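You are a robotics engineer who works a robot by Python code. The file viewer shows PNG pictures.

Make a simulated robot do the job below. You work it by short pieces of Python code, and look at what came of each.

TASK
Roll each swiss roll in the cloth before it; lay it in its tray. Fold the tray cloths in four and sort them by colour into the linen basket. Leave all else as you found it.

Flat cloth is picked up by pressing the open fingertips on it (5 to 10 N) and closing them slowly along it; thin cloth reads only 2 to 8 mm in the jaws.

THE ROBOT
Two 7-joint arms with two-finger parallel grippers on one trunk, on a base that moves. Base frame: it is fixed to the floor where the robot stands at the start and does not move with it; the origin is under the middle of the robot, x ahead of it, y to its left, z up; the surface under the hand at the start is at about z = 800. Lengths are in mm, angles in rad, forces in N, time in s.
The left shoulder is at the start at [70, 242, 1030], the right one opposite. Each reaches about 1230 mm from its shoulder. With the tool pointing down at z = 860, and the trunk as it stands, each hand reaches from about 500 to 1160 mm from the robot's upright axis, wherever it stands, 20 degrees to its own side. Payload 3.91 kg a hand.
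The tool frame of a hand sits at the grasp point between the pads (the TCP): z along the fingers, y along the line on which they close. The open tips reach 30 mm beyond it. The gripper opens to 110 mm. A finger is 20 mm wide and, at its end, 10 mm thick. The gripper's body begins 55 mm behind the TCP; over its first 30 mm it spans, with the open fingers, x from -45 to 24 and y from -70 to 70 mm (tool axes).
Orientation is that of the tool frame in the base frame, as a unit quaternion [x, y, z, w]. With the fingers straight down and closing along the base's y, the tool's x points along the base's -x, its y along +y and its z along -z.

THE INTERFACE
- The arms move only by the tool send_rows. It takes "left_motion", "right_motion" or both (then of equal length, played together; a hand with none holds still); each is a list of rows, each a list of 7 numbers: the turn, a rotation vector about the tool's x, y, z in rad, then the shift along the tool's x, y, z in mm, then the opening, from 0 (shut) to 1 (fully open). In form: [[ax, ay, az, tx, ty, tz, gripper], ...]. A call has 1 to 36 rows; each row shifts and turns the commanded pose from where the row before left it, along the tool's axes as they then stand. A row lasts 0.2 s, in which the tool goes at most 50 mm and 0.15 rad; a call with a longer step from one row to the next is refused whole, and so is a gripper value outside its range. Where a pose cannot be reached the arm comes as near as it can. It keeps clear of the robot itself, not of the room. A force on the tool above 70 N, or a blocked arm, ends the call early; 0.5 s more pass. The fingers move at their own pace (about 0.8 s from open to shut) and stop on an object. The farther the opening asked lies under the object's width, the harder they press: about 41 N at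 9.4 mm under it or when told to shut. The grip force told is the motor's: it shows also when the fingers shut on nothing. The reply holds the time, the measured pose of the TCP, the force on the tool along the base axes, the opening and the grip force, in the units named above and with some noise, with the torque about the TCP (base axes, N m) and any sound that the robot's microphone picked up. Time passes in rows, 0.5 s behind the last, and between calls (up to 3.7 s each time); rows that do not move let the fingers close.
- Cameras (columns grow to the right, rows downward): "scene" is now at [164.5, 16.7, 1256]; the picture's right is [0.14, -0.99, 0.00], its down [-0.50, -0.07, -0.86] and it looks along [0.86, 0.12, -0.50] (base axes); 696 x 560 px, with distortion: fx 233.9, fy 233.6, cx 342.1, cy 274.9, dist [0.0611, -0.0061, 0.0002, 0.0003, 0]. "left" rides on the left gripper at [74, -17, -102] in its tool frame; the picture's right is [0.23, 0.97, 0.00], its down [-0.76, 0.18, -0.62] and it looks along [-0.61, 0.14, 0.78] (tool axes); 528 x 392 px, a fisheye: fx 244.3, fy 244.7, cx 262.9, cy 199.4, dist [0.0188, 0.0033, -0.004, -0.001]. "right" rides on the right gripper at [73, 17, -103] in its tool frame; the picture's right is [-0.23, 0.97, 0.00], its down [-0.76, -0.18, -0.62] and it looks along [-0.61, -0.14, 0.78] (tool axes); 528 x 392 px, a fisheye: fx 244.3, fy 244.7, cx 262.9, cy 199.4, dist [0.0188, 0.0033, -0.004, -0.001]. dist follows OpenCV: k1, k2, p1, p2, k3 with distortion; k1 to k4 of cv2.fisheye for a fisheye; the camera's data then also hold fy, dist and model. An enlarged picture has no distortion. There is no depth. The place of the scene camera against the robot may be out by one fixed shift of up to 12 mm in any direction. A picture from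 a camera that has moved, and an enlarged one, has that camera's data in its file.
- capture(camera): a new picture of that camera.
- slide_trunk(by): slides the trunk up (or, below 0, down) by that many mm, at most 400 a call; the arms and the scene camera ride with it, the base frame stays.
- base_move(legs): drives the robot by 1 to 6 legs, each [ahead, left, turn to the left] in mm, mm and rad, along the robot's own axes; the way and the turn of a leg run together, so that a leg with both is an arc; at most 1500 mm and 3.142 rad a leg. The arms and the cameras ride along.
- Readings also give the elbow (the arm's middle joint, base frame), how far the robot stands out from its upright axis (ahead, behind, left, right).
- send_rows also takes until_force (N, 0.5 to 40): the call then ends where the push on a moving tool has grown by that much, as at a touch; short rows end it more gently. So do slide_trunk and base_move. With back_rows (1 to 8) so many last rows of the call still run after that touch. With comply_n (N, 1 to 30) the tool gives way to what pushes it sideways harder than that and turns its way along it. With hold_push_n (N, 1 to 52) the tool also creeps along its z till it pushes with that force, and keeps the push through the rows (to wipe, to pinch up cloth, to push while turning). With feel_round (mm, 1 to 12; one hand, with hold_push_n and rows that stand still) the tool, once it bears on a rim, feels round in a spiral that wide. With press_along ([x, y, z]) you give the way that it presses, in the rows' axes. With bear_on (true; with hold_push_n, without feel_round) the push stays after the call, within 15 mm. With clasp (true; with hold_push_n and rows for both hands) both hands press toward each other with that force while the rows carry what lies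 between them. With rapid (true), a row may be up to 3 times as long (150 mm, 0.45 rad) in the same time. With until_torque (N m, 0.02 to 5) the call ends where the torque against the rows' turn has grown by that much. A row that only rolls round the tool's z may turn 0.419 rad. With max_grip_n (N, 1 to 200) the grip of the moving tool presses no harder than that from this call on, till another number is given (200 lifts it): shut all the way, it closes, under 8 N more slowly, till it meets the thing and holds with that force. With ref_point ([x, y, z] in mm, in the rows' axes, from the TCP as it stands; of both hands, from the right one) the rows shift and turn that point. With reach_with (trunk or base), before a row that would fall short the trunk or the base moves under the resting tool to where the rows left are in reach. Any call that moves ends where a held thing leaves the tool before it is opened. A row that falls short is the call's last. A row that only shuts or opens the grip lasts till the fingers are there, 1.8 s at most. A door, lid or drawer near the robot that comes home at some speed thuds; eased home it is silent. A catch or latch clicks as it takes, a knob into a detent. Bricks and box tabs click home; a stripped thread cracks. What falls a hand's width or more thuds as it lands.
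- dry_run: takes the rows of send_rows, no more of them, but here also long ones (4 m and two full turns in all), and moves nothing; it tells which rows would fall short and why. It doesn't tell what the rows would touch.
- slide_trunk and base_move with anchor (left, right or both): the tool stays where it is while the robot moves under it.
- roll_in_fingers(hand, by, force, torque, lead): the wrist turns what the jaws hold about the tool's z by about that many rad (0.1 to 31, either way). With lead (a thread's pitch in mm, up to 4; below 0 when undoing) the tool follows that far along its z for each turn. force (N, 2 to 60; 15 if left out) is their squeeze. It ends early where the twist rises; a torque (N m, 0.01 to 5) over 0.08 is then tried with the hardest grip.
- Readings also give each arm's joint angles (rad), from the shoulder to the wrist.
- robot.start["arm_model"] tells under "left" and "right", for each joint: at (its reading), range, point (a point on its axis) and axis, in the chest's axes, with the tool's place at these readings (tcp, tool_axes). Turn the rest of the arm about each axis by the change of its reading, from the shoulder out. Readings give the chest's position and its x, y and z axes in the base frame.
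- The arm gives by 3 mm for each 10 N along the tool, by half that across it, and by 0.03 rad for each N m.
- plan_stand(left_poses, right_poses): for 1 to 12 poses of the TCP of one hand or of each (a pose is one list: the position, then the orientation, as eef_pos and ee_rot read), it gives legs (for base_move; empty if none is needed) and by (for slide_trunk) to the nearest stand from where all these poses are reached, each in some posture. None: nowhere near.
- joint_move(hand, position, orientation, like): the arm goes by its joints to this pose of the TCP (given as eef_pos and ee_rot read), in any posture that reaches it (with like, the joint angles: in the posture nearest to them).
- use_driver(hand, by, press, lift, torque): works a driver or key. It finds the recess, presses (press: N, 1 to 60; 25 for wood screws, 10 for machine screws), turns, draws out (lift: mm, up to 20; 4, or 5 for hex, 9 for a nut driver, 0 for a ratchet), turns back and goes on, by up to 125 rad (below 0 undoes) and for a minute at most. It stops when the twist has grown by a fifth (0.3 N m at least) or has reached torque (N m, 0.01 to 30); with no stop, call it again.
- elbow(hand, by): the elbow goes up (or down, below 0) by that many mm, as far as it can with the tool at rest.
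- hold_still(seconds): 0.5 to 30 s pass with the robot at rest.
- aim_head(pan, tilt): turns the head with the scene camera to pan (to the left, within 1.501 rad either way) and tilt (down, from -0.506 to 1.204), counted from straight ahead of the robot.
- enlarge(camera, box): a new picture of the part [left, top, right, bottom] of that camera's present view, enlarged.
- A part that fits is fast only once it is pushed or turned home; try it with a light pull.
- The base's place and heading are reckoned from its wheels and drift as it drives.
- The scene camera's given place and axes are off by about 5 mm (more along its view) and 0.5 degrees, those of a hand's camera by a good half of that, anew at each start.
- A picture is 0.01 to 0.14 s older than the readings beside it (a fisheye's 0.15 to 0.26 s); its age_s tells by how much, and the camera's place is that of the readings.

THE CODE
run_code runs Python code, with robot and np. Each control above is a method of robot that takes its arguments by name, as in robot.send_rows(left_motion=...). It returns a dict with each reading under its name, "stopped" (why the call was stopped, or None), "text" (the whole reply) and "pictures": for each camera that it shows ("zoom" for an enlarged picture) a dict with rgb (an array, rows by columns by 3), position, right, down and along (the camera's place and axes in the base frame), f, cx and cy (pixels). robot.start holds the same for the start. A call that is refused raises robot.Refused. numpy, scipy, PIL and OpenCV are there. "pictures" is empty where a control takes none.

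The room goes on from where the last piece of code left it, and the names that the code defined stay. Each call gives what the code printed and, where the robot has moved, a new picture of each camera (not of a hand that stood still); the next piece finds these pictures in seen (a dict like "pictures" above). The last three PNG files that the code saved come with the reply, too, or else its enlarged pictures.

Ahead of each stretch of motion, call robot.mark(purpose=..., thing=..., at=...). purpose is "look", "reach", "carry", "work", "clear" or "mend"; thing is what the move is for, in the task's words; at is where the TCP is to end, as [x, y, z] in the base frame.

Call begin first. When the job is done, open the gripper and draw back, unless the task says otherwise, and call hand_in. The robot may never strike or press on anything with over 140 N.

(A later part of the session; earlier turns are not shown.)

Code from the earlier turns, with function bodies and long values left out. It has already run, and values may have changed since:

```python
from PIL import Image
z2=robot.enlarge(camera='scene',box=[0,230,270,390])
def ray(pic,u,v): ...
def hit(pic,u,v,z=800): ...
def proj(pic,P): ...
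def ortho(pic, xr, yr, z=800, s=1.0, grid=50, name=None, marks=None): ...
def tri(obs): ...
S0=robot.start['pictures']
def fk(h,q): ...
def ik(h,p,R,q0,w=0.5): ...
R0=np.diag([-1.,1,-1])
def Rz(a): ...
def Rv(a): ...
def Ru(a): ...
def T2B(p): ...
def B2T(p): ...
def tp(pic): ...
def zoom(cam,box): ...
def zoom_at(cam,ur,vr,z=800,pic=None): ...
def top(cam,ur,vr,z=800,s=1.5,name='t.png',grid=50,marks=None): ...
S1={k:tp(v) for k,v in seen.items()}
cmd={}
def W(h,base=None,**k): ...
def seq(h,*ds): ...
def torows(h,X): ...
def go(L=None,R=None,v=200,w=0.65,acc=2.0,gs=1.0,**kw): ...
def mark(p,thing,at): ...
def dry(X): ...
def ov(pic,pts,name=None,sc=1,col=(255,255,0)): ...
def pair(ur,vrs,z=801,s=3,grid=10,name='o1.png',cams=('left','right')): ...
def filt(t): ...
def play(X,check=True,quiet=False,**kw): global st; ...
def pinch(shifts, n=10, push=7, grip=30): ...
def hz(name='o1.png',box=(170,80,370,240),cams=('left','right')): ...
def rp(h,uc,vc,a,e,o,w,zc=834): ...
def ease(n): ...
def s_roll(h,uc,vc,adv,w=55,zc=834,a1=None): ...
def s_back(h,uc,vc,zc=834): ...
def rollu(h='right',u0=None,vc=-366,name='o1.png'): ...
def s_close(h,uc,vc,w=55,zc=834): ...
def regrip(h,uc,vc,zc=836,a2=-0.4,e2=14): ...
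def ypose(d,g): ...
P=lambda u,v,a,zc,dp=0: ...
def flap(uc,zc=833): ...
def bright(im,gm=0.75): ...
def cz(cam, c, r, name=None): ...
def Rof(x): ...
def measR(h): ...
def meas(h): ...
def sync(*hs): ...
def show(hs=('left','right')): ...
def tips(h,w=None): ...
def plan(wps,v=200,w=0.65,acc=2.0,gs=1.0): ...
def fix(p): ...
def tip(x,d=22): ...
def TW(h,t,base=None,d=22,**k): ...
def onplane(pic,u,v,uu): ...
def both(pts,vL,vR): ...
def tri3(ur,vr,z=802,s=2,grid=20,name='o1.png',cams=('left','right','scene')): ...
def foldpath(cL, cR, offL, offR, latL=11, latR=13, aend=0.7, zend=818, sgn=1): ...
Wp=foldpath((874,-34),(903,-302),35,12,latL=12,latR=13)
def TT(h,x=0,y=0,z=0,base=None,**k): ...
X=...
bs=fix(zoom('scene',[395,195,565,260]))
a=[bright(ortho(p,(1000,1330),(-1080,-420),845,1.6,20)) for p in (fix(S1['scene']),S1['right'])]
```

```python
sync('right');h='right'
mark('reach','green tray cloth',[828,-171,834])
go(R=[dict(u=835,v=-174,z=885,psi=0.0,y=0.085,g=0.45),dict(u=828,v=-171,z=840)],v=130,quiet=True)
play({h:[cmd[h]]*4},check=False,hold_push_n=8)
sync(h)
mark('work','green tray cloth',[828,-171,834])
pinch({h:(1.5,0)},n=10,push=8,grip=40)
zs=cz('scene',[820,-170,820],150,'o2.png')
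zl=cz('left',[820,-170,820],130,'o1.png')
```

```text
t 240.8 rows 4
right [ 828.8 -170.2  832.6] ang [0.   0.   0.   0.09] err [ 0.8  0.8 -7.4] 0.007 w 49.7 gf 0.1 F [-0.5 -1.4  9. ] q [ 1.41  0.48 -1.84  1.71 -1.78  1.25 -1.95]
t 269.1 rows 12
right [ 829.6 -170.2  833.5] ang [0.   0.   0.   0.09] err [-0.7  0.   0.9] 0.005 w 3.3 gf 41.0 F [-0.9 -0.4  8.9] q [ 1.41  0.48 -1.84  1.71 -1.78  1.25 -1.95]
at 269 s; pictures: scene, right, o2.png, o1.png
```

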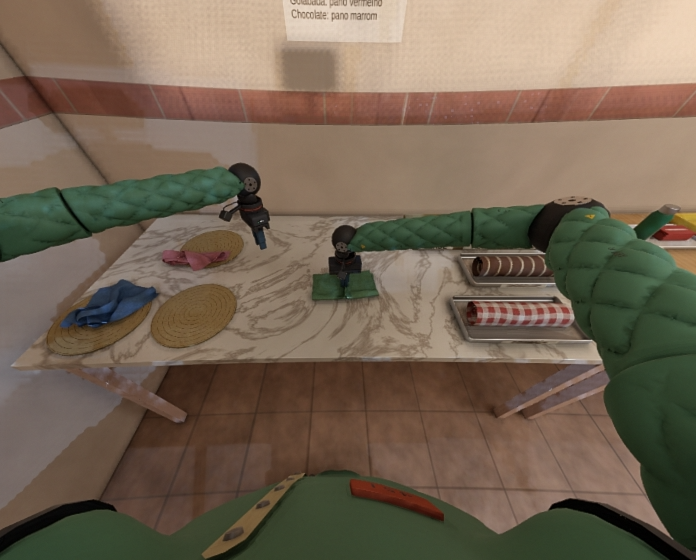

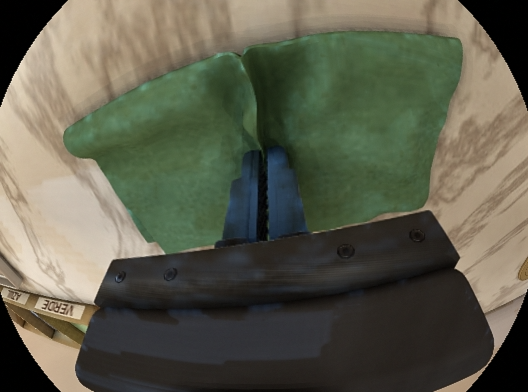

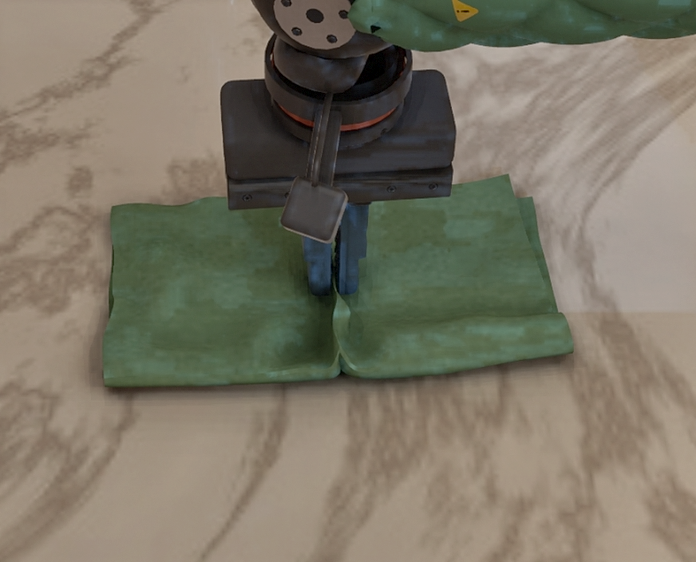

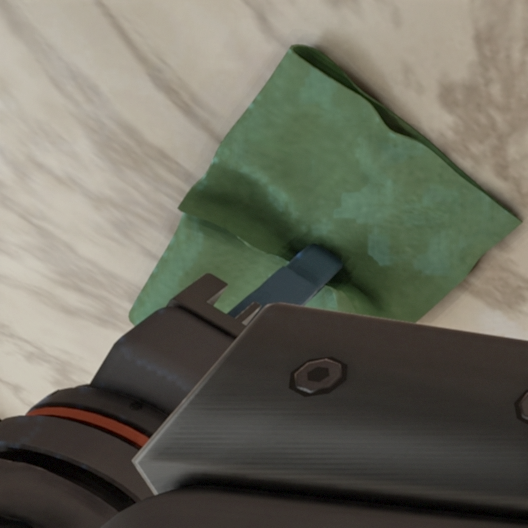

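```python
ps=tri3((730,930),(-340,0),s=2.2,cams=('right','scene'))
z=zoom('right',[200,30,320,170]);Image.fromarray(bright(z['rgb'])).save('o2.png')
```

```text
at 269 s; pictures: o1.png, o2.png
```

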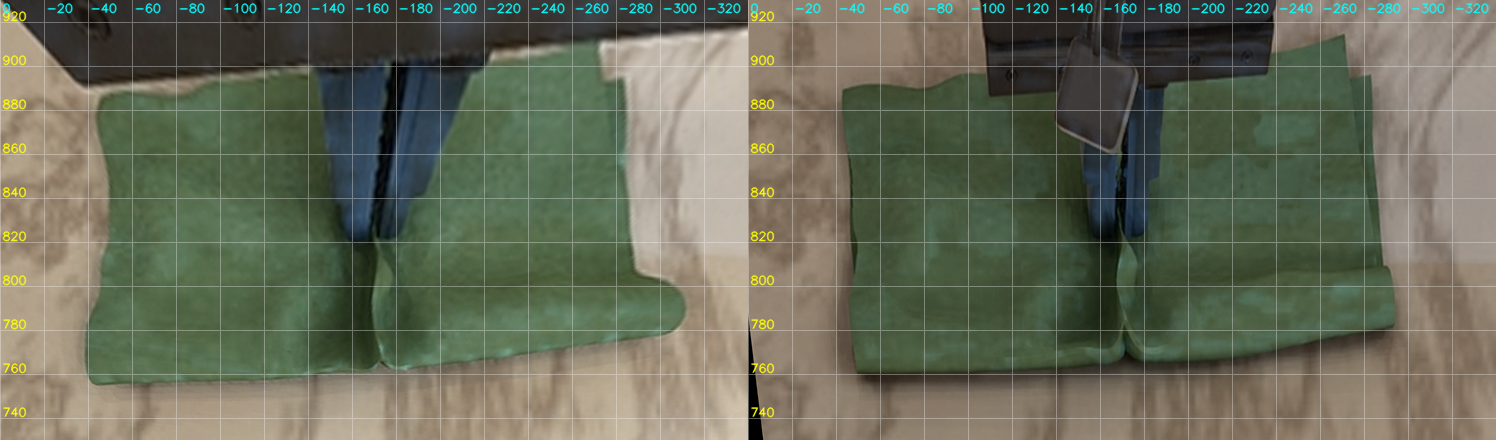

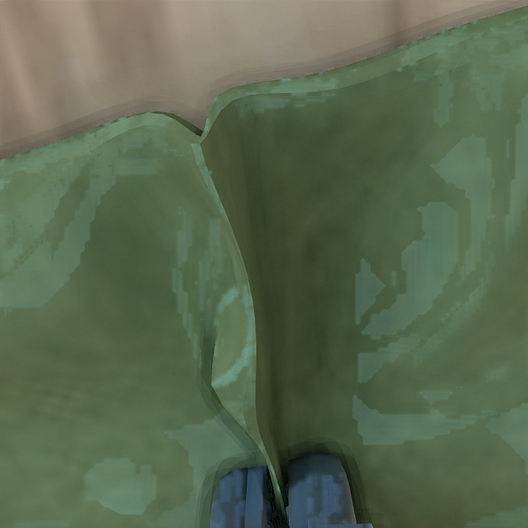

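```python
sync(h)
mark('work','green tray cloth',[835,-185,985])
go(R=[dict(dz=70),dict(dz=85,dv=-15,du=6)],v=100)
zs=cz('scene',[830,-185,900],120,'o2.png')
zl=cz('left',[830,-185,890],120,'o1.png')
```

```text
t 271.5 rows 10
right [ 834.3 -184.7  985.6] ang [0.   0.   0.   0.09] err [-1.3  0.5 -2.9] 0.007 w 3.3 gf 41.0 F [-0.7 -0.3 -0.4] q [ 1.58  0.55 -1.75  1.81 -1.62  1.4  -1.96]
at 272 s; pictures: scene, right, o2.png, o1.png
```

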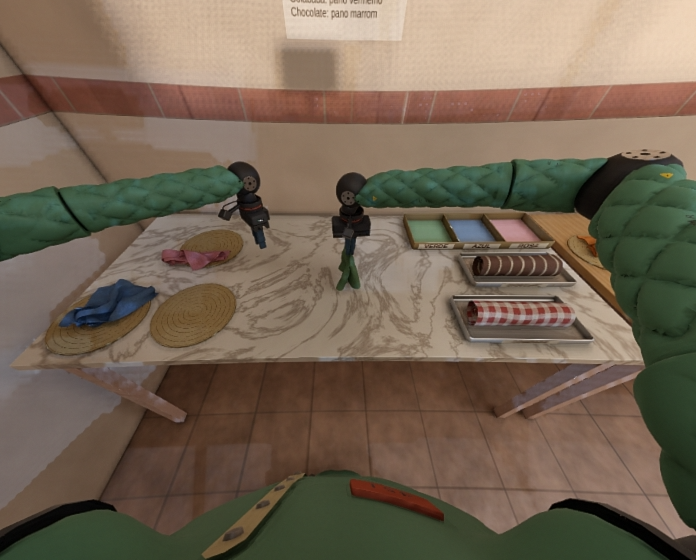

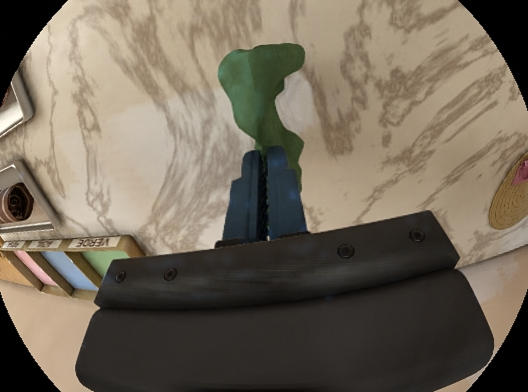

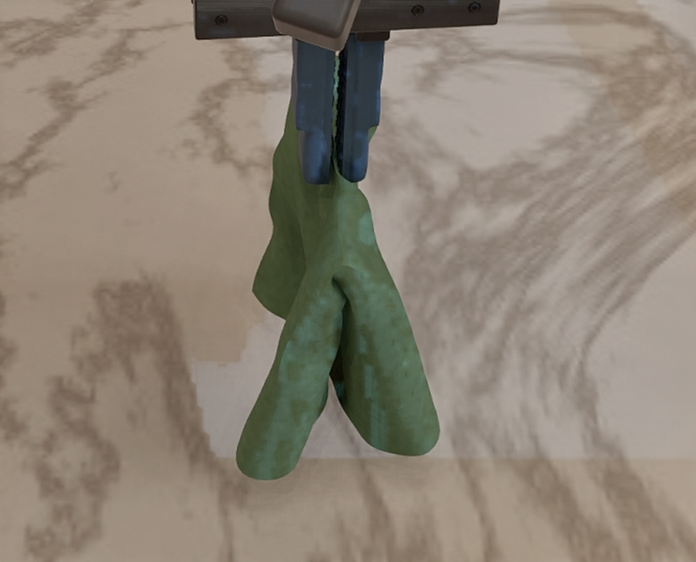

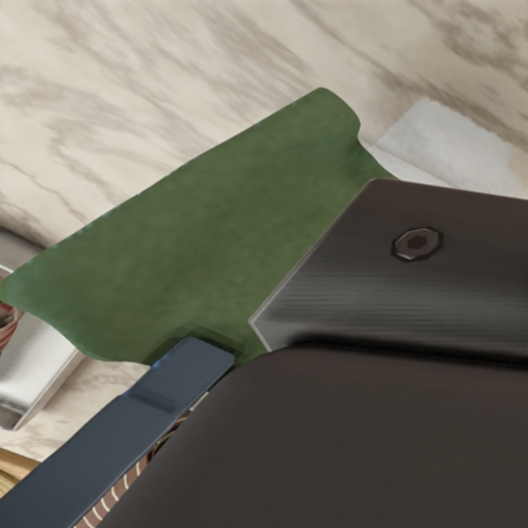

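```python
mark('carry','green tray cloth',[1144,-625,850])
st=robot.base_move(legs=[[185,-175,0]])
print(filt(st['text']),st['robot x, y, heading'],B2T(st['robot x, y, heading'][:2]+[0]))
sync();show()
bs=fix(zoom_at('scene',(1000,1300),(-1080,-420),845))
ortho(bs,(1000,1330),(-1080,-420),845,1.6,20,'o2.png');
```

```text
[] [337.2, -267.1, 0.187] [ 279.1 -327.4    0. ]
left [1071.8  -65.3  979.3] ang [-0.9  0.1  0.  -0. ] err [0. 0. 0.] 0.003 w 24.4 gf 0.3 F [ 0.5 -0.3  0.3] q [ 1.4   0.86 -1.52  1.73  1.51 -1.57 -0.03]
right [1023.7 -368.1  984.4] ang [0.   0.   0.   0.09] err [0. 0. 0.] 0.006 w 3.3 gf 40.9 F [-0.4  0.8 -1.5] q [ 1.57  0.55 -1.75  1.81 -1.62  1.39 -1.96]
at 275 s; pictures: scene, right, left, o2.png
```

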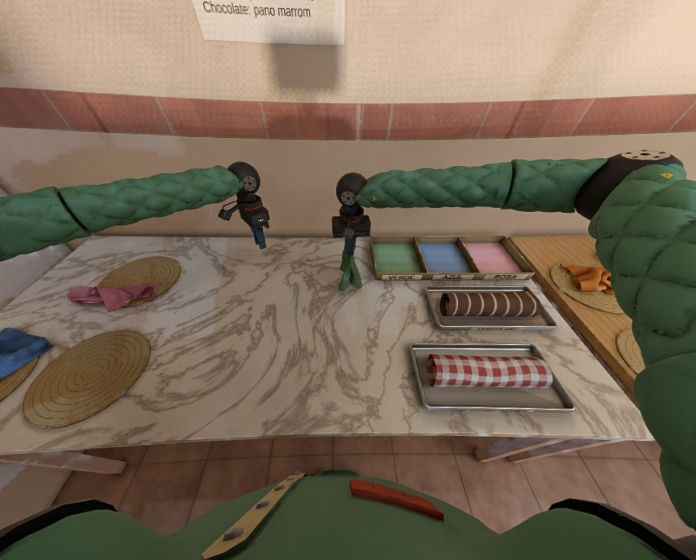

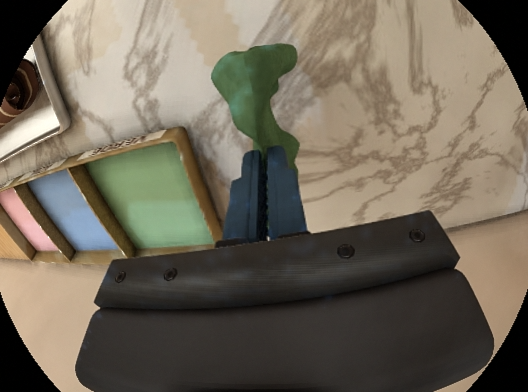

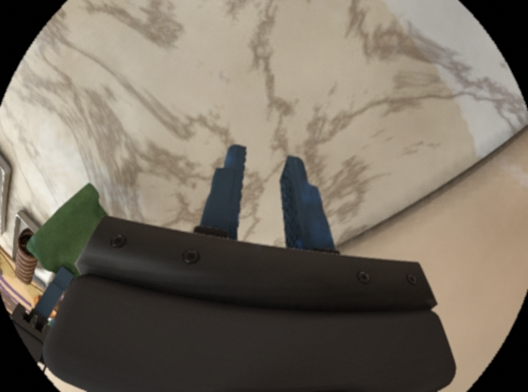

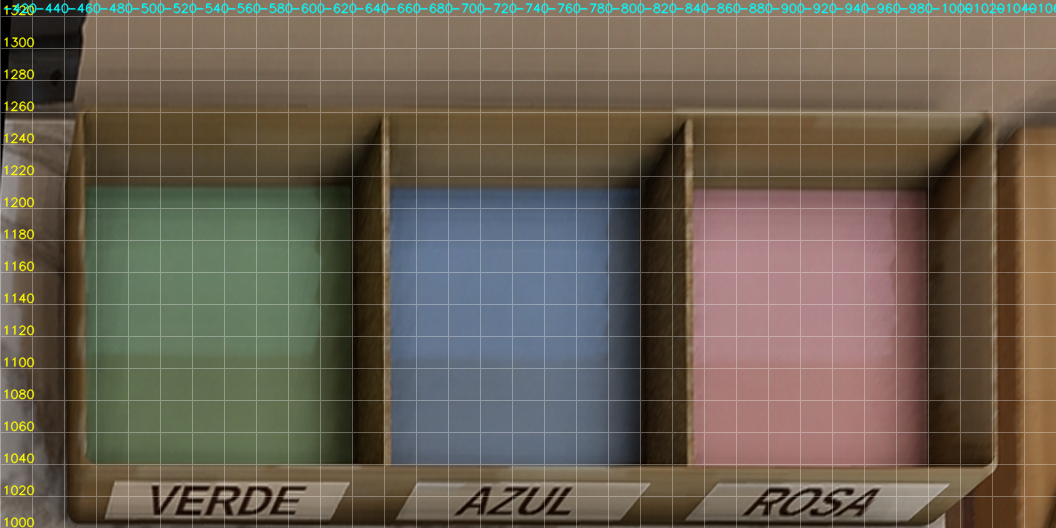

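```python
br=zoom_at('right',(1020,1270),(-680,-450),845);ortho(br,(1000,1290),(-700,-440),845,2,20,'o1.png')
x=TW('right',[1149,-405,950],psi=-np.pi,y=0,b=0.1)
X=plan({'right':[x],'left':[W('left',u=735,v=600,z=1010,psi=0.0,a=0,b=-0.15,g=0.3)]},acc=2.5)
play(X)
zs=cz('scene',[1149,-420,890],130,'o2.png')
```

```text
t 281.4 rows 28
right [1147.5 -407.   972.7] ang [-3.14  0.    0.1   0.  ] err [-1.5  0.2  0.8] 0.01 w 2.8 gf 41.0 F [0.3 0.1 0.7] q [ 1.5   0.53 -1.67  1.5  -1.57  1.35  0.96]
left [ 737.6  603.9 1011. ] ang [ 0.   -0.   -0.15 -0.  ] err [2.6 3.9 1. ] 0.008 w 32.3 gf 0.1 F [ 0.1 -0.2 -1.7] q [ 1.3   1.81 -1.5   1.51  1.79 -1.41 -0.33]
at 281 s; pictures: scene, right, left, o1.png, o2.png
```

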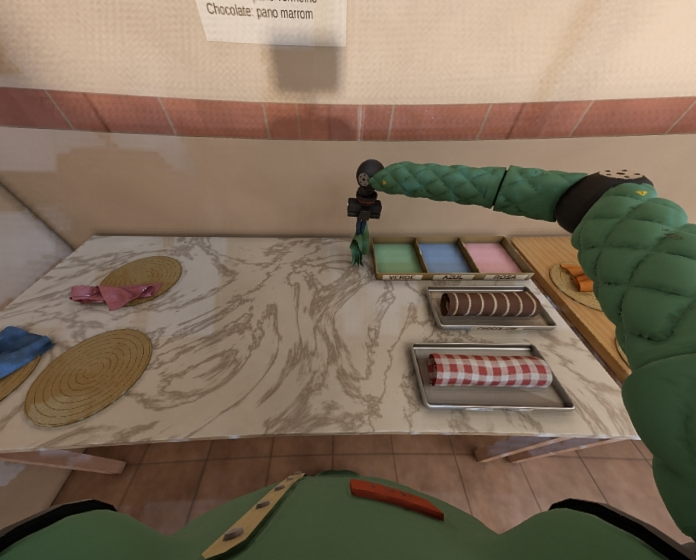

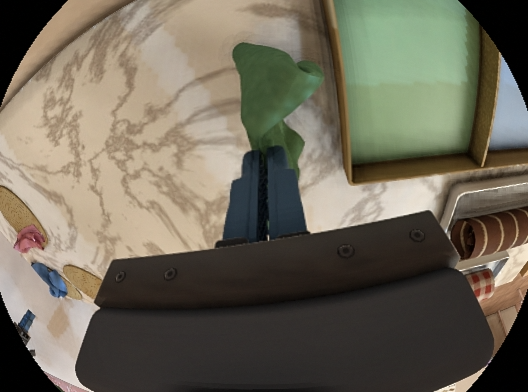

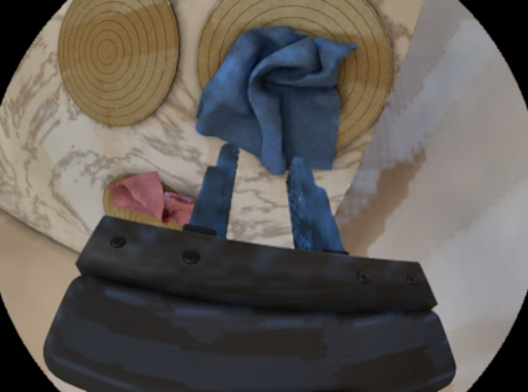

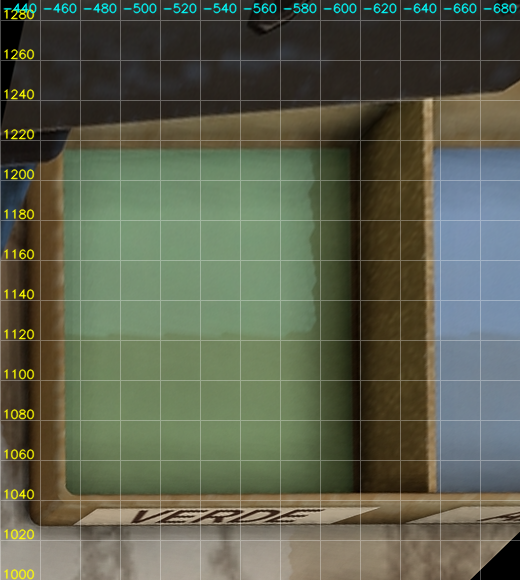

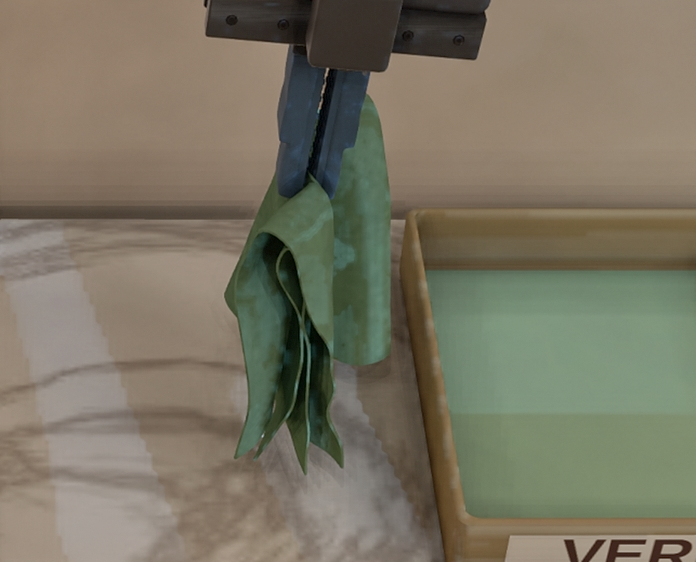

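```python
def laypath(u,vl,z0=942):
    return [TW('right',[u,vl+dv,z],b=b) for dv,z,b in ((0,z0,0.2),(-50,902,0.35),(-95,866,0.45),(-140,830,0.5))]
sync('right')
Wp=laypath(1151,-470)
mark('carry','green tray cloth',Wp[-1])
play(plan({'right':Wp},v=90))
zs=cz('scene',[1149,-560,830],140,'o2.png')
pr=zoom_at('right',(1040,1260),(-660,-460),818);ortho(pr,(1030,1270),(-680,-450),818,3,20,'o1.png');
```

```text
t 285.4 rows 17
right [1151.6 -618.3  849.9] ang [-3.14  0.    0.5   0.  ] err [0.6 2.3 0.6] 0.005 w 2.8 gf 41.1 F [-1.   0.4  1.3] q [ 1.23  0.81 -1.51  1.38 -1.31  1.09  0.4 ]
at 285 s; pictures: scene, right, o2.png, o1.png
```

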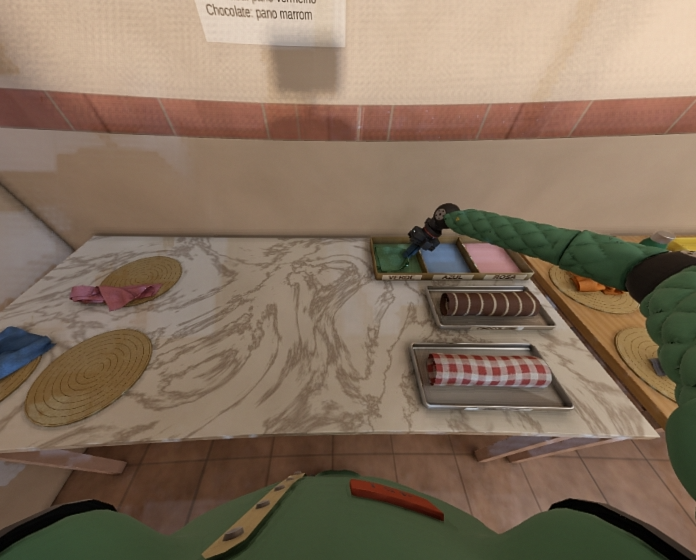

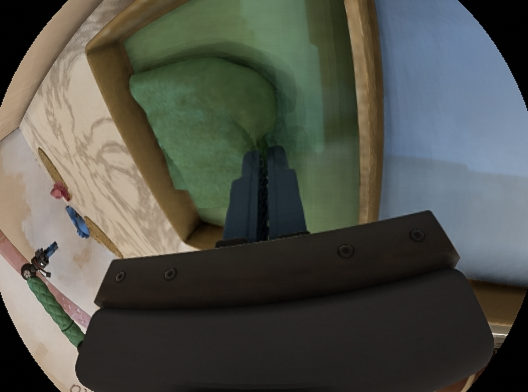

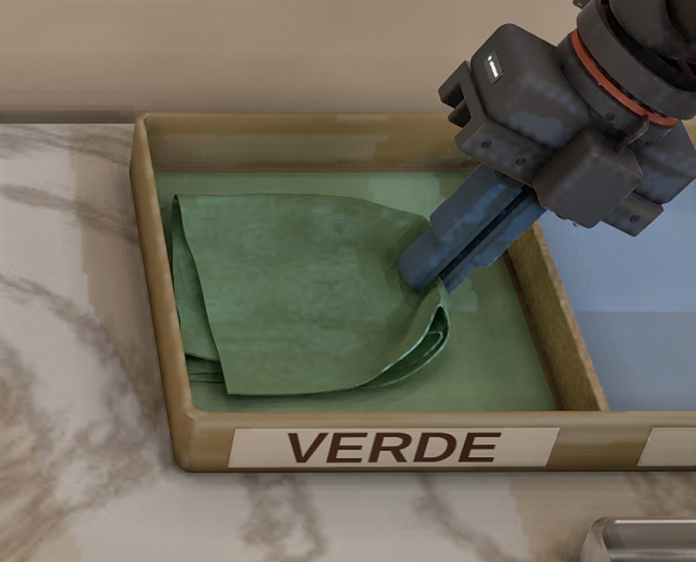

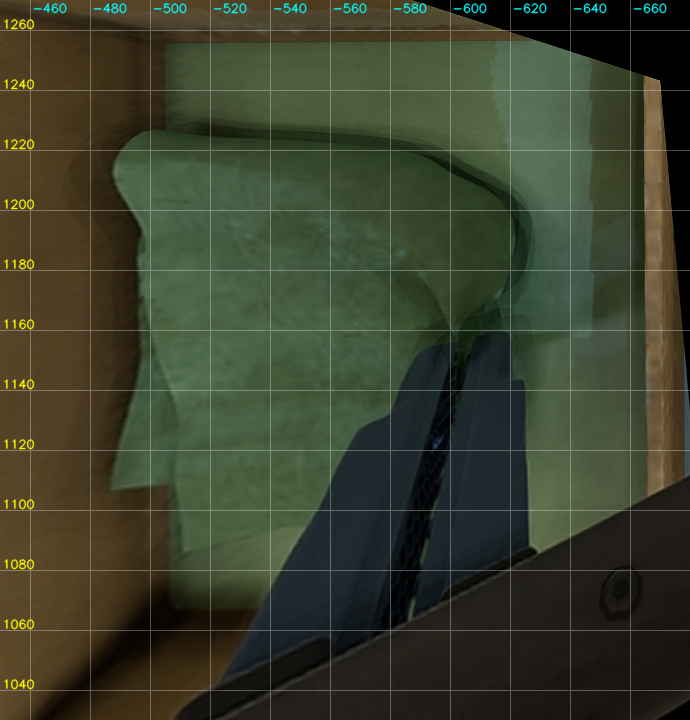

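```python
sync(h)
b0=W(h,dv=-9,dz=-5)
mark('clear','green tray cloth',[1151,-660,930])
X=[W(h,dv=-4,dz=-2),b0]+[TT(h,y=y,z=z,base=b0,g=g) for y,z,g in ((-2,0,0.14),(-6,0,0.2),(-9,0,0.2),(-9,-3,0.2),(-10,-10,0.2),(-11,-22,0.2),(-12,-40,0.2),(-16,-62,0.2),(-22,-85,0.2),(-28,-105,0.2),(-32,-115,0.2))]
play({h:X})
zs=cz('scene',[1149,-560,830],140,'o2.png')
pr=zoom_at('right',(1040,1260),(-660,-460),812);ortho(pr,(1030,1270),(-680,-450),812,3,20,'o1.png');
```

```text
t 288.4 rows 13
right [1152.1 -657.5  960.9] ang [-3.14  0.    0.5   0.  ] err [ 0.5 -3.2 -0.3] 0.006 w 22.2 gf 0.0 F [ 0.4 -0.1 -0.1] q [ 1.33  0.89 -1.48  1.44 -1.26  1.22  0.43]
at 288 s; pictures: scene, right, o2.png, o1.png
```

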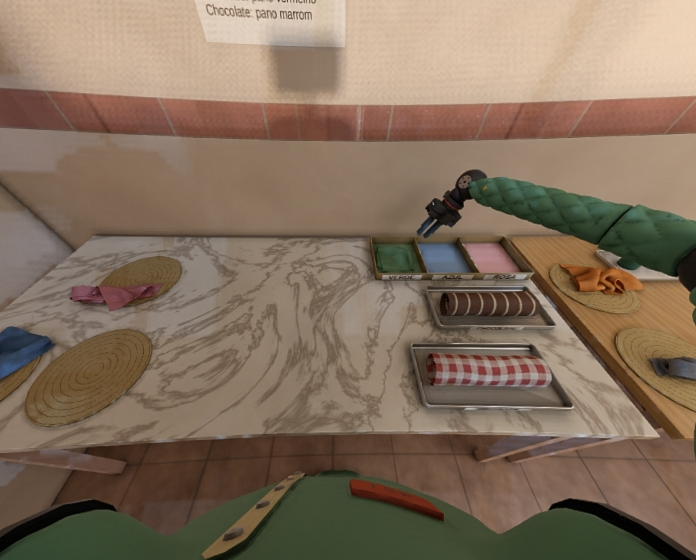

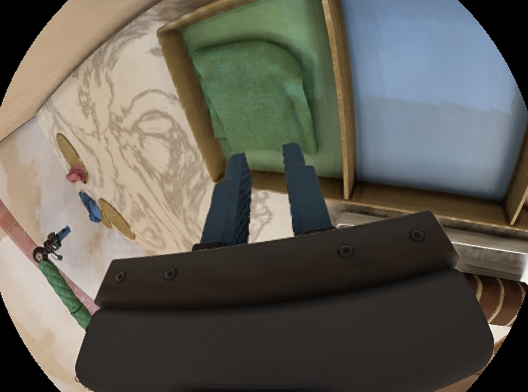

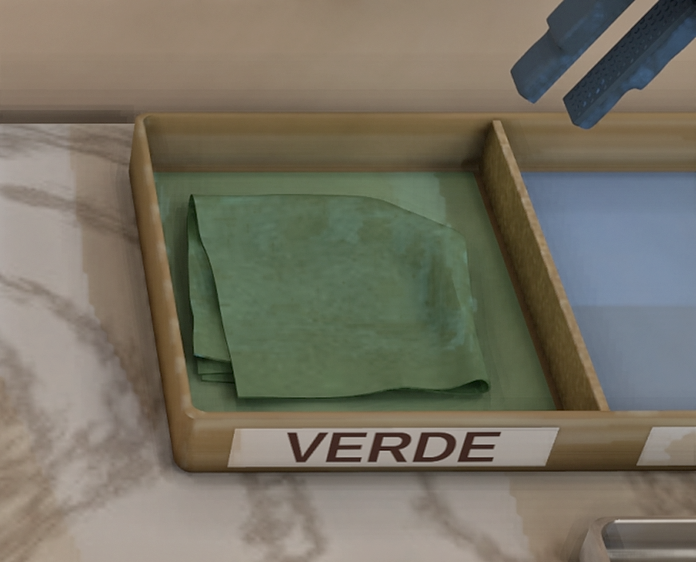

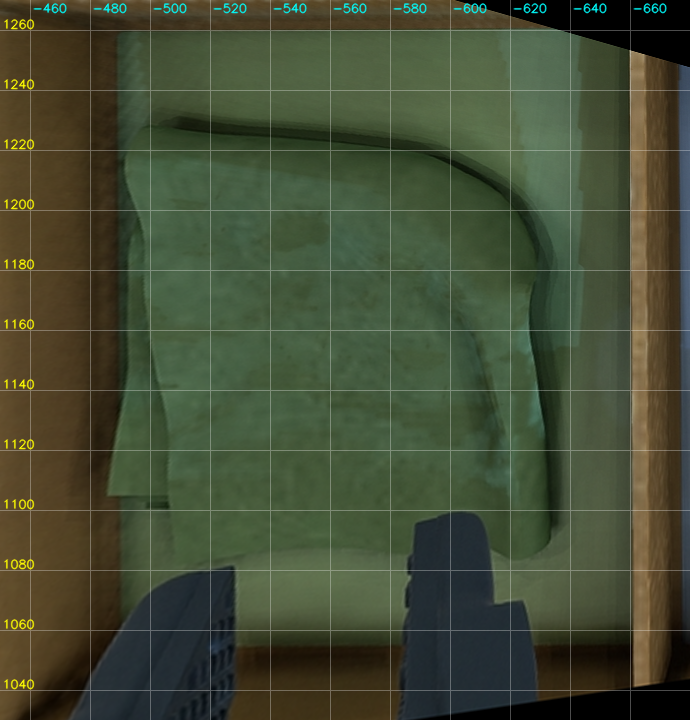

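```python
for (u,v,z) in ((238,397,812),(194,356,812),(198,373,808),(200,381,806),(190,195,822),(488,390,812),(465,245,822)): print(hit(fix(zs),u,v,z))
bl=zoom_at('left',(620,850),(490,740),815)
Image.fromarray(bright(ortho(bl,(620,860),(490,740),815,4,20),0.65)).save('o1.png')
Image.fromarray(bright(z2['pictures']['zoom']['rgb'][190:380,50:430],0.65)).resize((1140,570),Image.BICUBIC).save('o2.png');print(bl['position'])
```

```text
[1081.5 -504.1  812. ]
[1110.1 -486.1  812. ]
[1102.2 -487.6  808. ]
[1098.6 -488.4  806. ]
[1222.4 -495.8  822. ]
[1085.3 -626.   812. ]
[1181. -633.  822.]
[ 664.2  602.6 1116.7]
at 288 s; pictures: o1.png, o2.png
```

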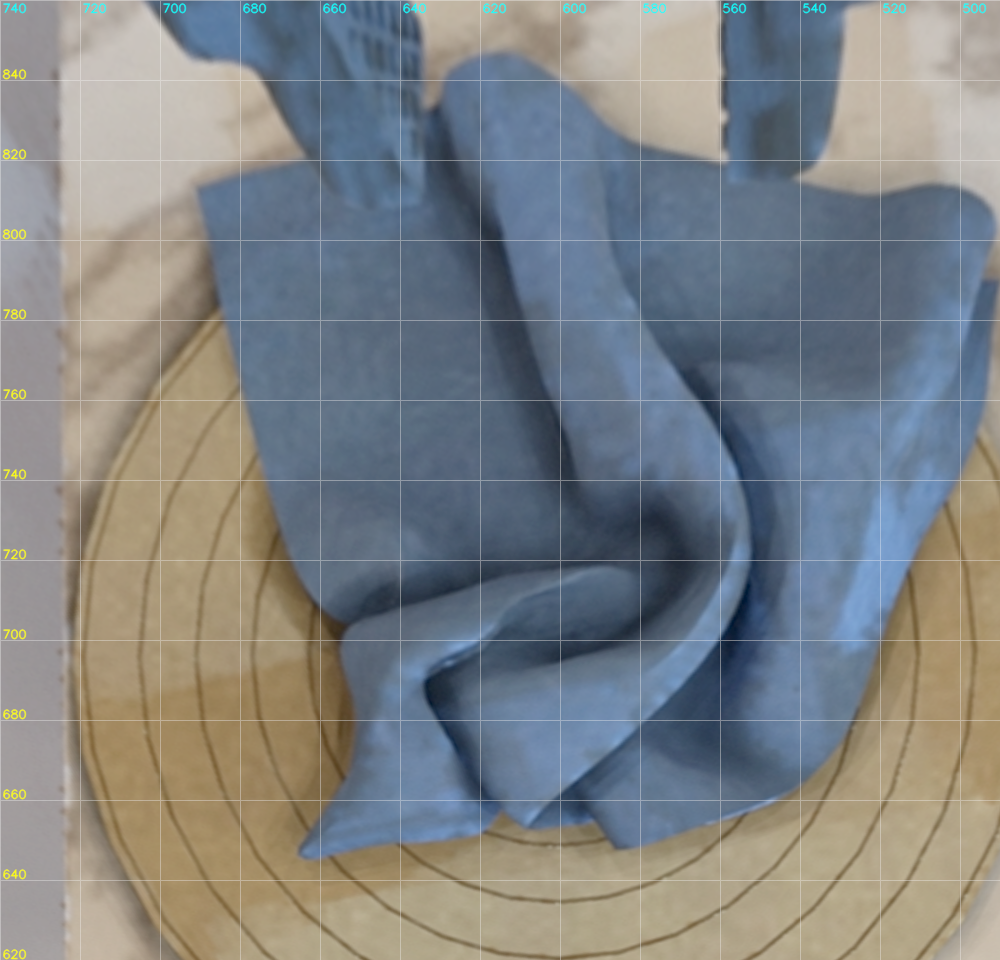

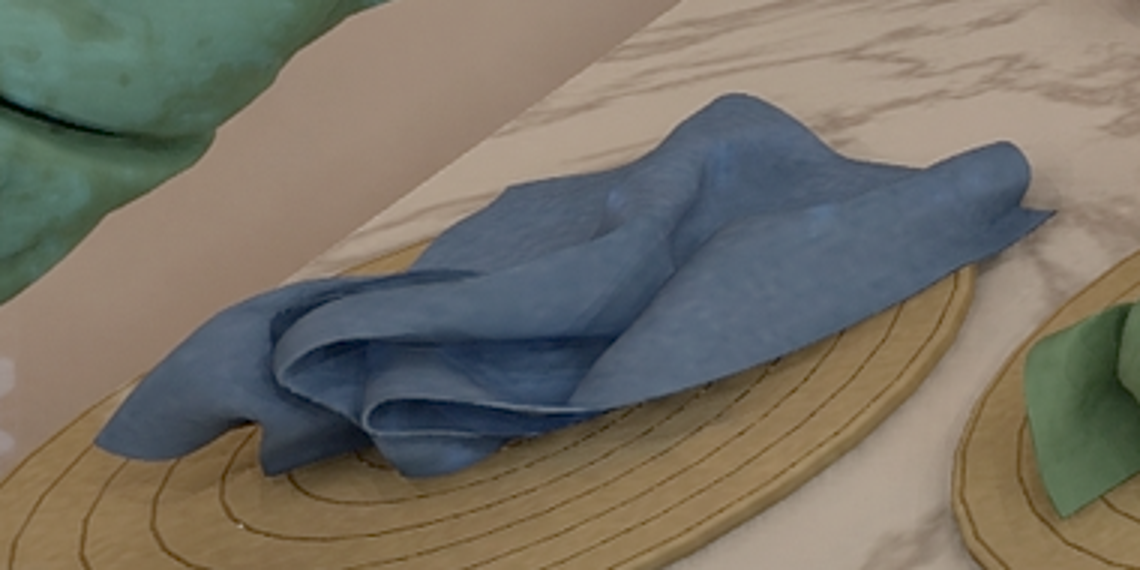

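```python
sync()
for ps_ in (-2.94,-2.75,-2.6,-2.45):
    X=plan({'left':seq('left',dict(u=815,v=665,z=880,psi=ps_,b=0),dict(z=833))})
    print(ps_,dry(X))
s0=tp(S0['scene'])
for uv in ((100,160),(75,105),(128,220)): print(onplane(s0,*uv,1325))
for base_v in (-327,-200,-100):
    q,e=ik('left',np.array([815-290,665-base_v,833-1277]),Rz(-2.94)@R0,np.array(st['left_joint angles'])+[0,0,0,0,0,0,-2.6]);print(base_v,np.array2string(q,precision=2),e,fk('left',q)[2][3]+[290,base_v,1277])
pk=fix(zoom_at('scene',(920,1080),(320,620),815));Image.fromarray(bright(pk['rgb'])).save('o1.png')
```

```text
-2.94 left hand would fall short: row 23, 24, 25 (row 23: joint 7 at its end (1 is at the shoulder); short by 16.0 mm and 0.122 rad; another posture of the arm reaches the last pose; with reach_with the robot looks for a place from which the rows are in reach)
-2.75 left hand would fall short: row 22, 23 (row 22: joint 7 at its end (1 is at the shoulder); short by 15.0 mm and 0.07 rad; another posture of the arm reaches the last pose; with reach_with the robot looks for a place from which the rows are in reach)
-2.6 every row is in reach
-2.45 every row is in reach
[1325.   904.  1151.3]
[1325.   894.2 1327.7]
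[1325.   912.1  905.5]
-327 [ 1.73  1.52 -2.29  1.27  1.57 -1.   -2.99] 48.104317354148506 [ 408.3  452.3 1264.5]
-200 [ 1.27  1.57 -1.79  1.49  1.59 -1.07 -2.99] 7.389193588655188 [ 381.9  581.4 1262.1]
-100 [ 1.16  1.58 -1.67  1.69  1.51 -1.07 -2.82] 0.0009382327783090997 [ 377.   681.7 1264.5]
at 288 s; pictures: scene, o1.png
```

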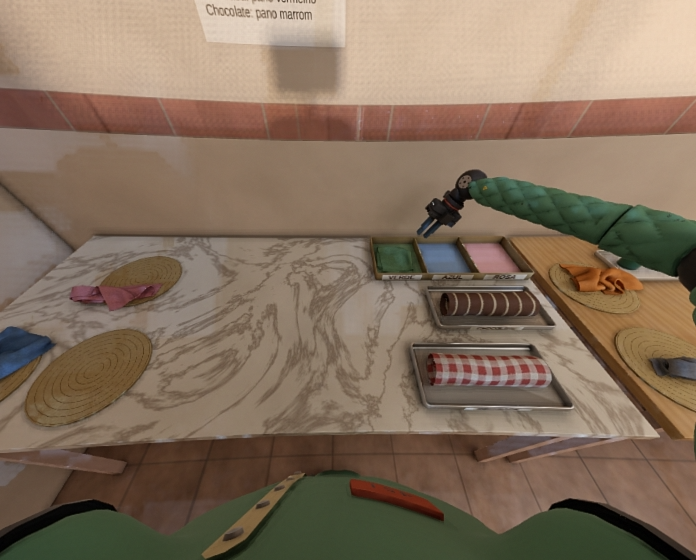

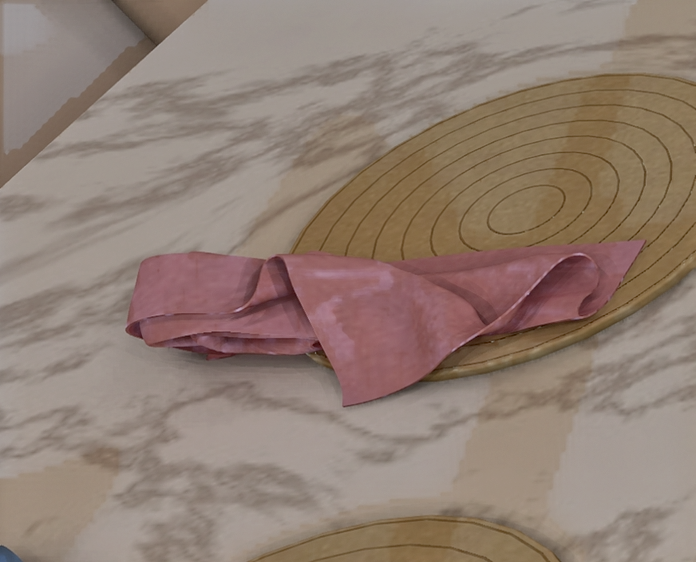

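```python
mark('reach','blue tray cloth',[815,665,833])
X=plan({'left':seq('left',dict(u=790,v=645,z=960,psi=-1.4,b=-0.05),dict(u=813,v=664,z=885,psi=-2.64,b=0)),
        'right':seq('right',dict(u=1010,v=-540,z=1040,psi=-2.3,b=0.85,y=-0.2),dict(u=855,v=-375,z=1065,psi=-np.pi/2,b=1.38,y=-0.65,g=0.32))})
play(X)
p=zoom_at('left',(750,870),(610,730),803)
Image.fromarray(bright(ortho(p,(750,870),(610,730),803,6,10,None,tips('left')[::5]),0.7)).save('o1.png');print(p['position'])
```

```text
t 294.0 rows 23
left [811.1 660.4 884.9] ang [-2.64 -0.   -0.   -0.  ] err [-1.9 -3.6 -0.1] 0.004 w 32.3 gf 0.0 F [ 0.4 -0.2  0.2] q [ 1.17  1.58 -1.58  1.23  1.71 -1.19 -3.  ]
right [ 854.  -372.4 1062.8] ang [-1.57  0.    1.38 -0.65] err [-1.   2.6 -2.2] 0.004 w 35.1 gf 0.1 F [0.1 1.  0.2] q [ 0.58  0.9  -0.93  2.44 -2.77  0.57  0.64]
[868.7 710.2 988.6]
at 294 s; pictures: scene, right, left, o1.png
```

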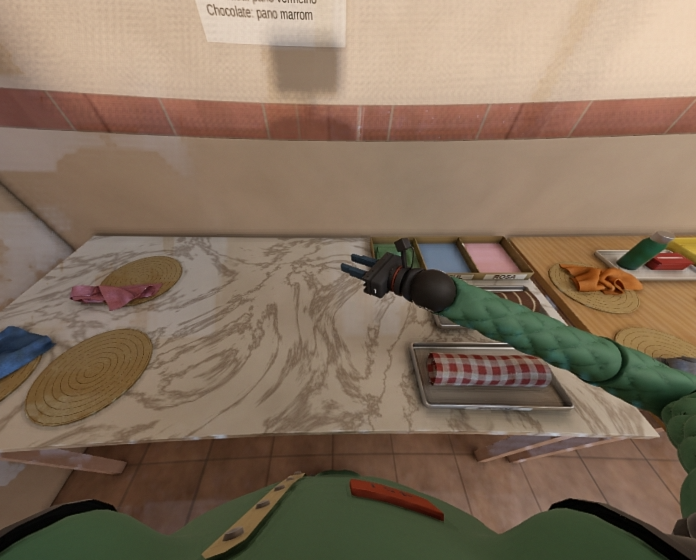

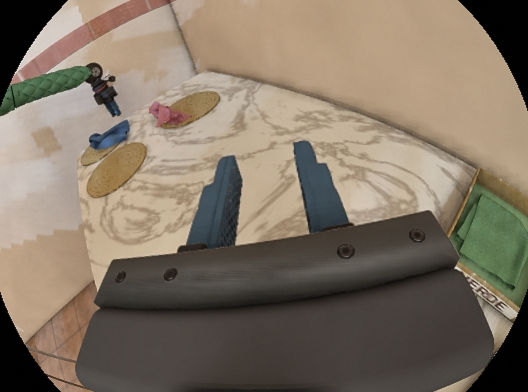

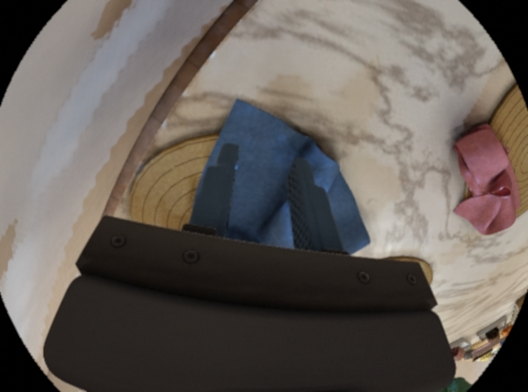

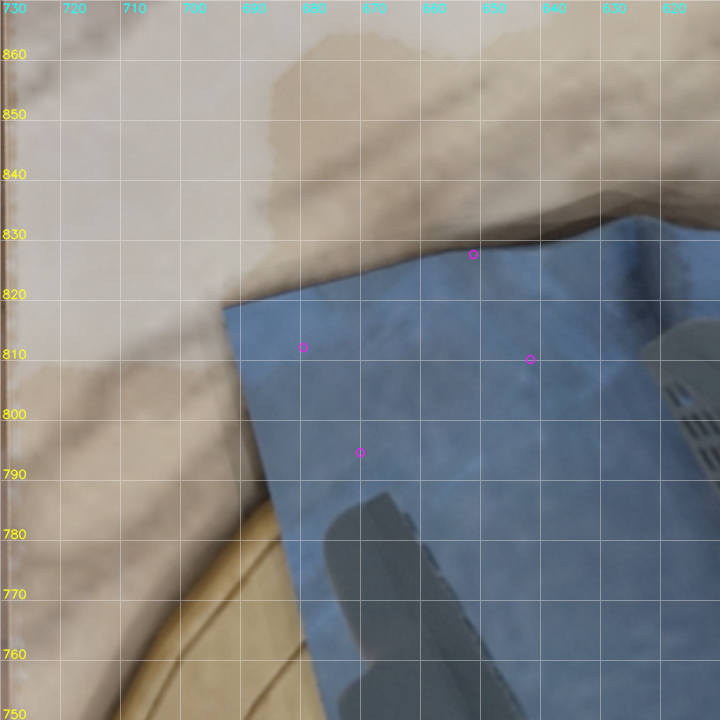

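```python
sync('left')
go(L=[dict(u=818.5,v=664.5,z=850,psi=-2.6),dict(z=836)],v=90,acc=1,quiet=True)
play({'left':[cmd['left']]*4},check=False,hold_push_n=7)
sync('left')
mark('work','blue tray cloth',[824,656,832])
pinch({'left':(5.5,-8.5)},n=7,grip=40)
hz(cams=('left',))
```

```text
t 296.7 rows 4
left [819.9 667.5 832.2] ang [-2.6 -0.  -0.  -0. ] err [ 1.4  3.  -3.8] 0.005 w 32.3 gf 0.0 F [-1.1 -0.3  7.6] q [ 0.55  1.5  -0.99  1.14  1.71 -1.14 -3.01]
t 298.8 rows 9
left [826.1 657.5 831.7] ang [-2.6 -0.  -0.  -0. ] err [ 0.7 -1.5 -0.5] 0.008 w 7.6 gf 10.3 F [-0.9  1.2  7.8] q [ 0.55  1.5  -0.99  1.16  1.69 -1.14 -2.98]
at 299 s; pictures: scene, left, o1.png
```

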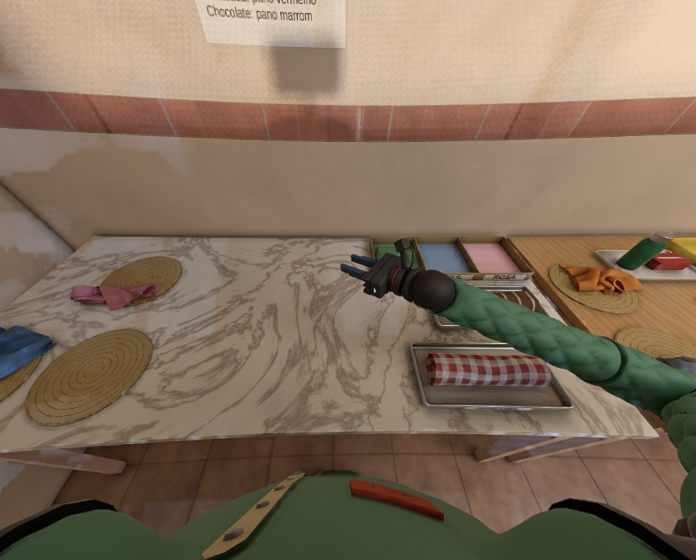

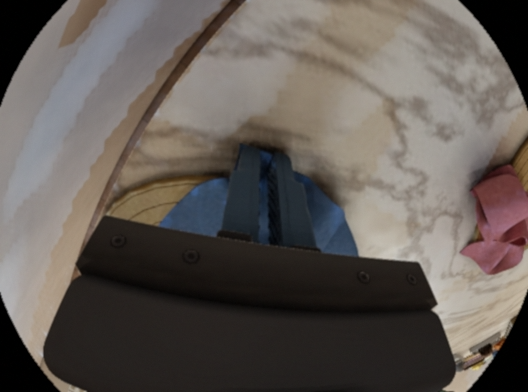

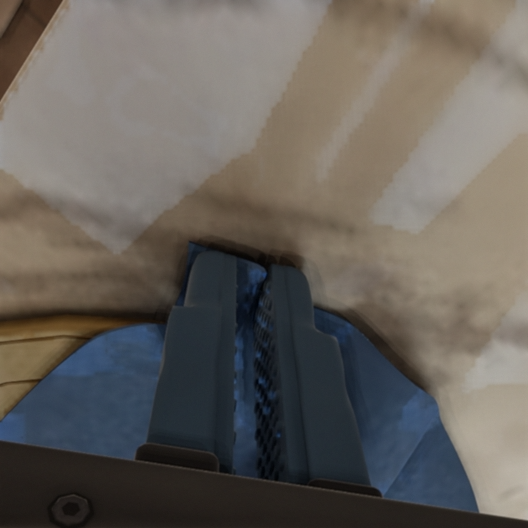

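```python
play({'left':[cmd['left']]*2},check=False)
hz(cams=('left',),box=(200,110,340,250))
```

```text
t 299.3 rows 2
left [826.  657.4 831.7] ang [-2.6 -0.  -0.  -0. ] err [-0.  -0.1  0. ] 0.008 w 7.6 gf 9.7 F [-0.4  2.5  7.3] q [ 0.55  1.5  -0.99  1.16  1.69 -1.14 -2.98]
at 299 s; pictures: scene, o1.png
```

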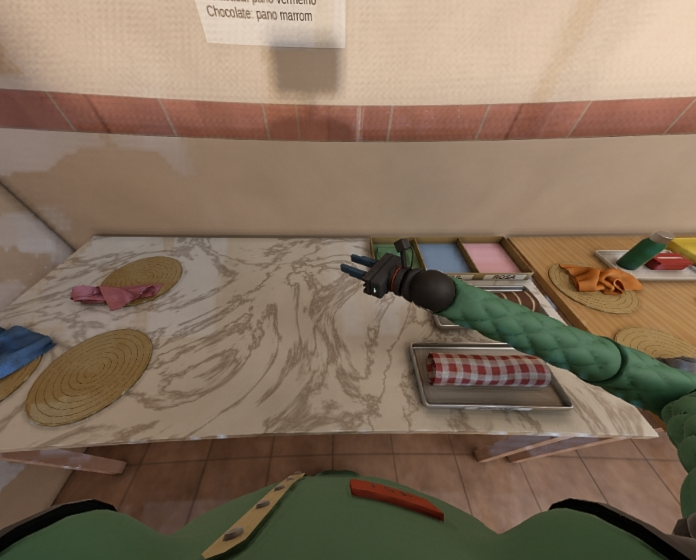

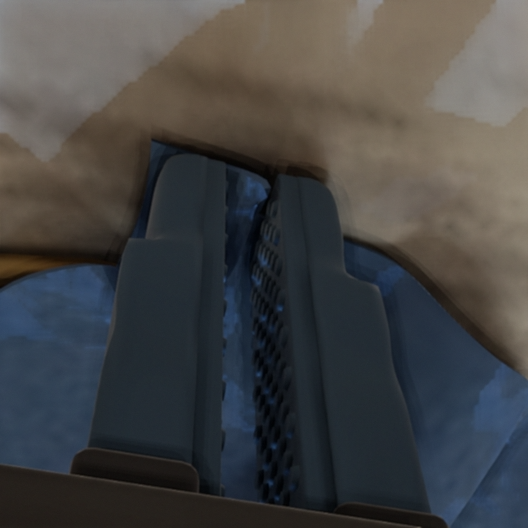

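```python
play({'left':[W('left',dz=0.7),W('left',dz=1.5),W('left',dz=1.5)]},check=False,max_grip_n=200)
hz(cams=('left',),box=(200,110,340,250))
```

```text
t 300.2 rows 3
left [826.6 657.5 831.5] ang [-2.6 -0.  -0.  -0. ] err [ 0.5  0.  -1.7] 0.007 w 2.3 gf 40.8 F [-1.2 -0.3  6.5] q [ 0.55  1.5  -0.99  1.16  1.69 -1.15 -2.98]
at 300 s; pictures: scene, left, o1.png
```

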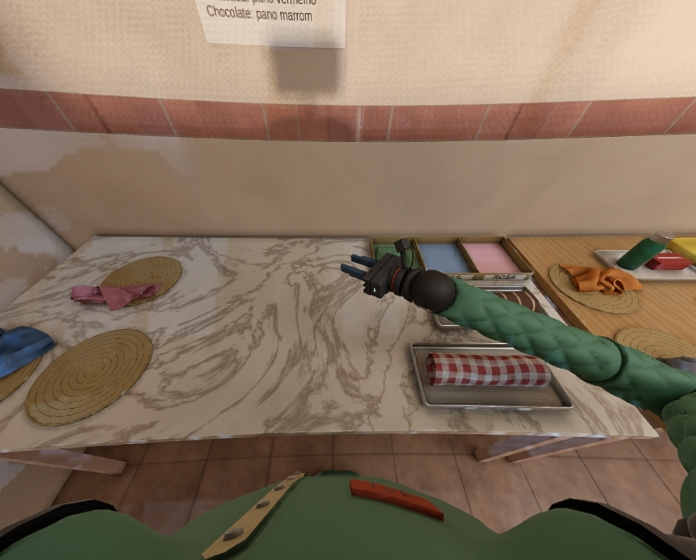

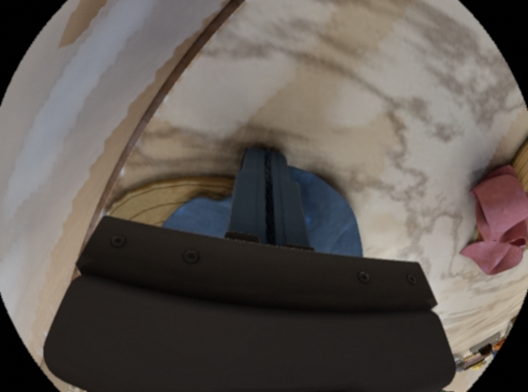

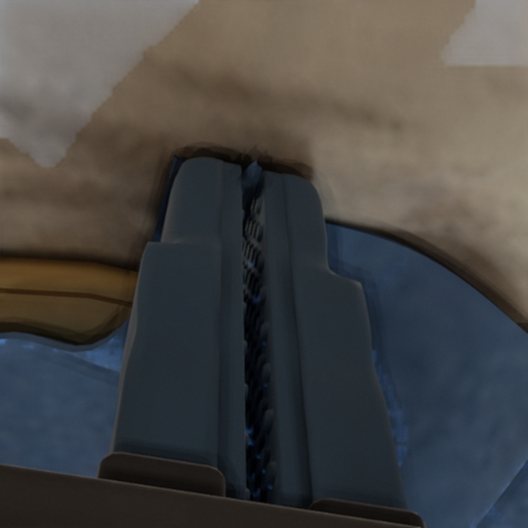

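```python
sync('left')
mark('carry','blue tray cloth',[970,-200,1285])
go(L=[dict(dz=50,du=-12,dv=-8,psi=-2.45),dict(u=770,v=610,z=1080,psi=-1.75,b=-0.2),dict(u=790,v=420,z=1245,psi=-0.9,b=-0.35),dict(u=970,v=-200,z=1285,psi=0.8,b=-0.3)],v=200,acc=3.5)
st=robot.hold_still(seconds=0.8)
zs=cz('scene',[970,-210,1090],210,'o1.png')
zr=cz('right',[970,-230,1050],140,'o2.png')
zl=zoom('left',[190,60,360,200]);Image.fromarray(bright(zl['rgb'])).save('o3.png')
```

```text
t 308.2 rows 34
left [ 965.6 -201.  1284.9] ang [ 0.8 -0.  -0.3 -0. ] err [-4.4 -1.  -0.1] 0.008 w 2.4 gf 41.3 F [-0.6 -0.6 -0.3] q [-0.76  2.41  0.93  1.97  2.27 -1.09  1.73]
at 310 s; pictures: scene, left, o1.png, o2.png, o3.png
```

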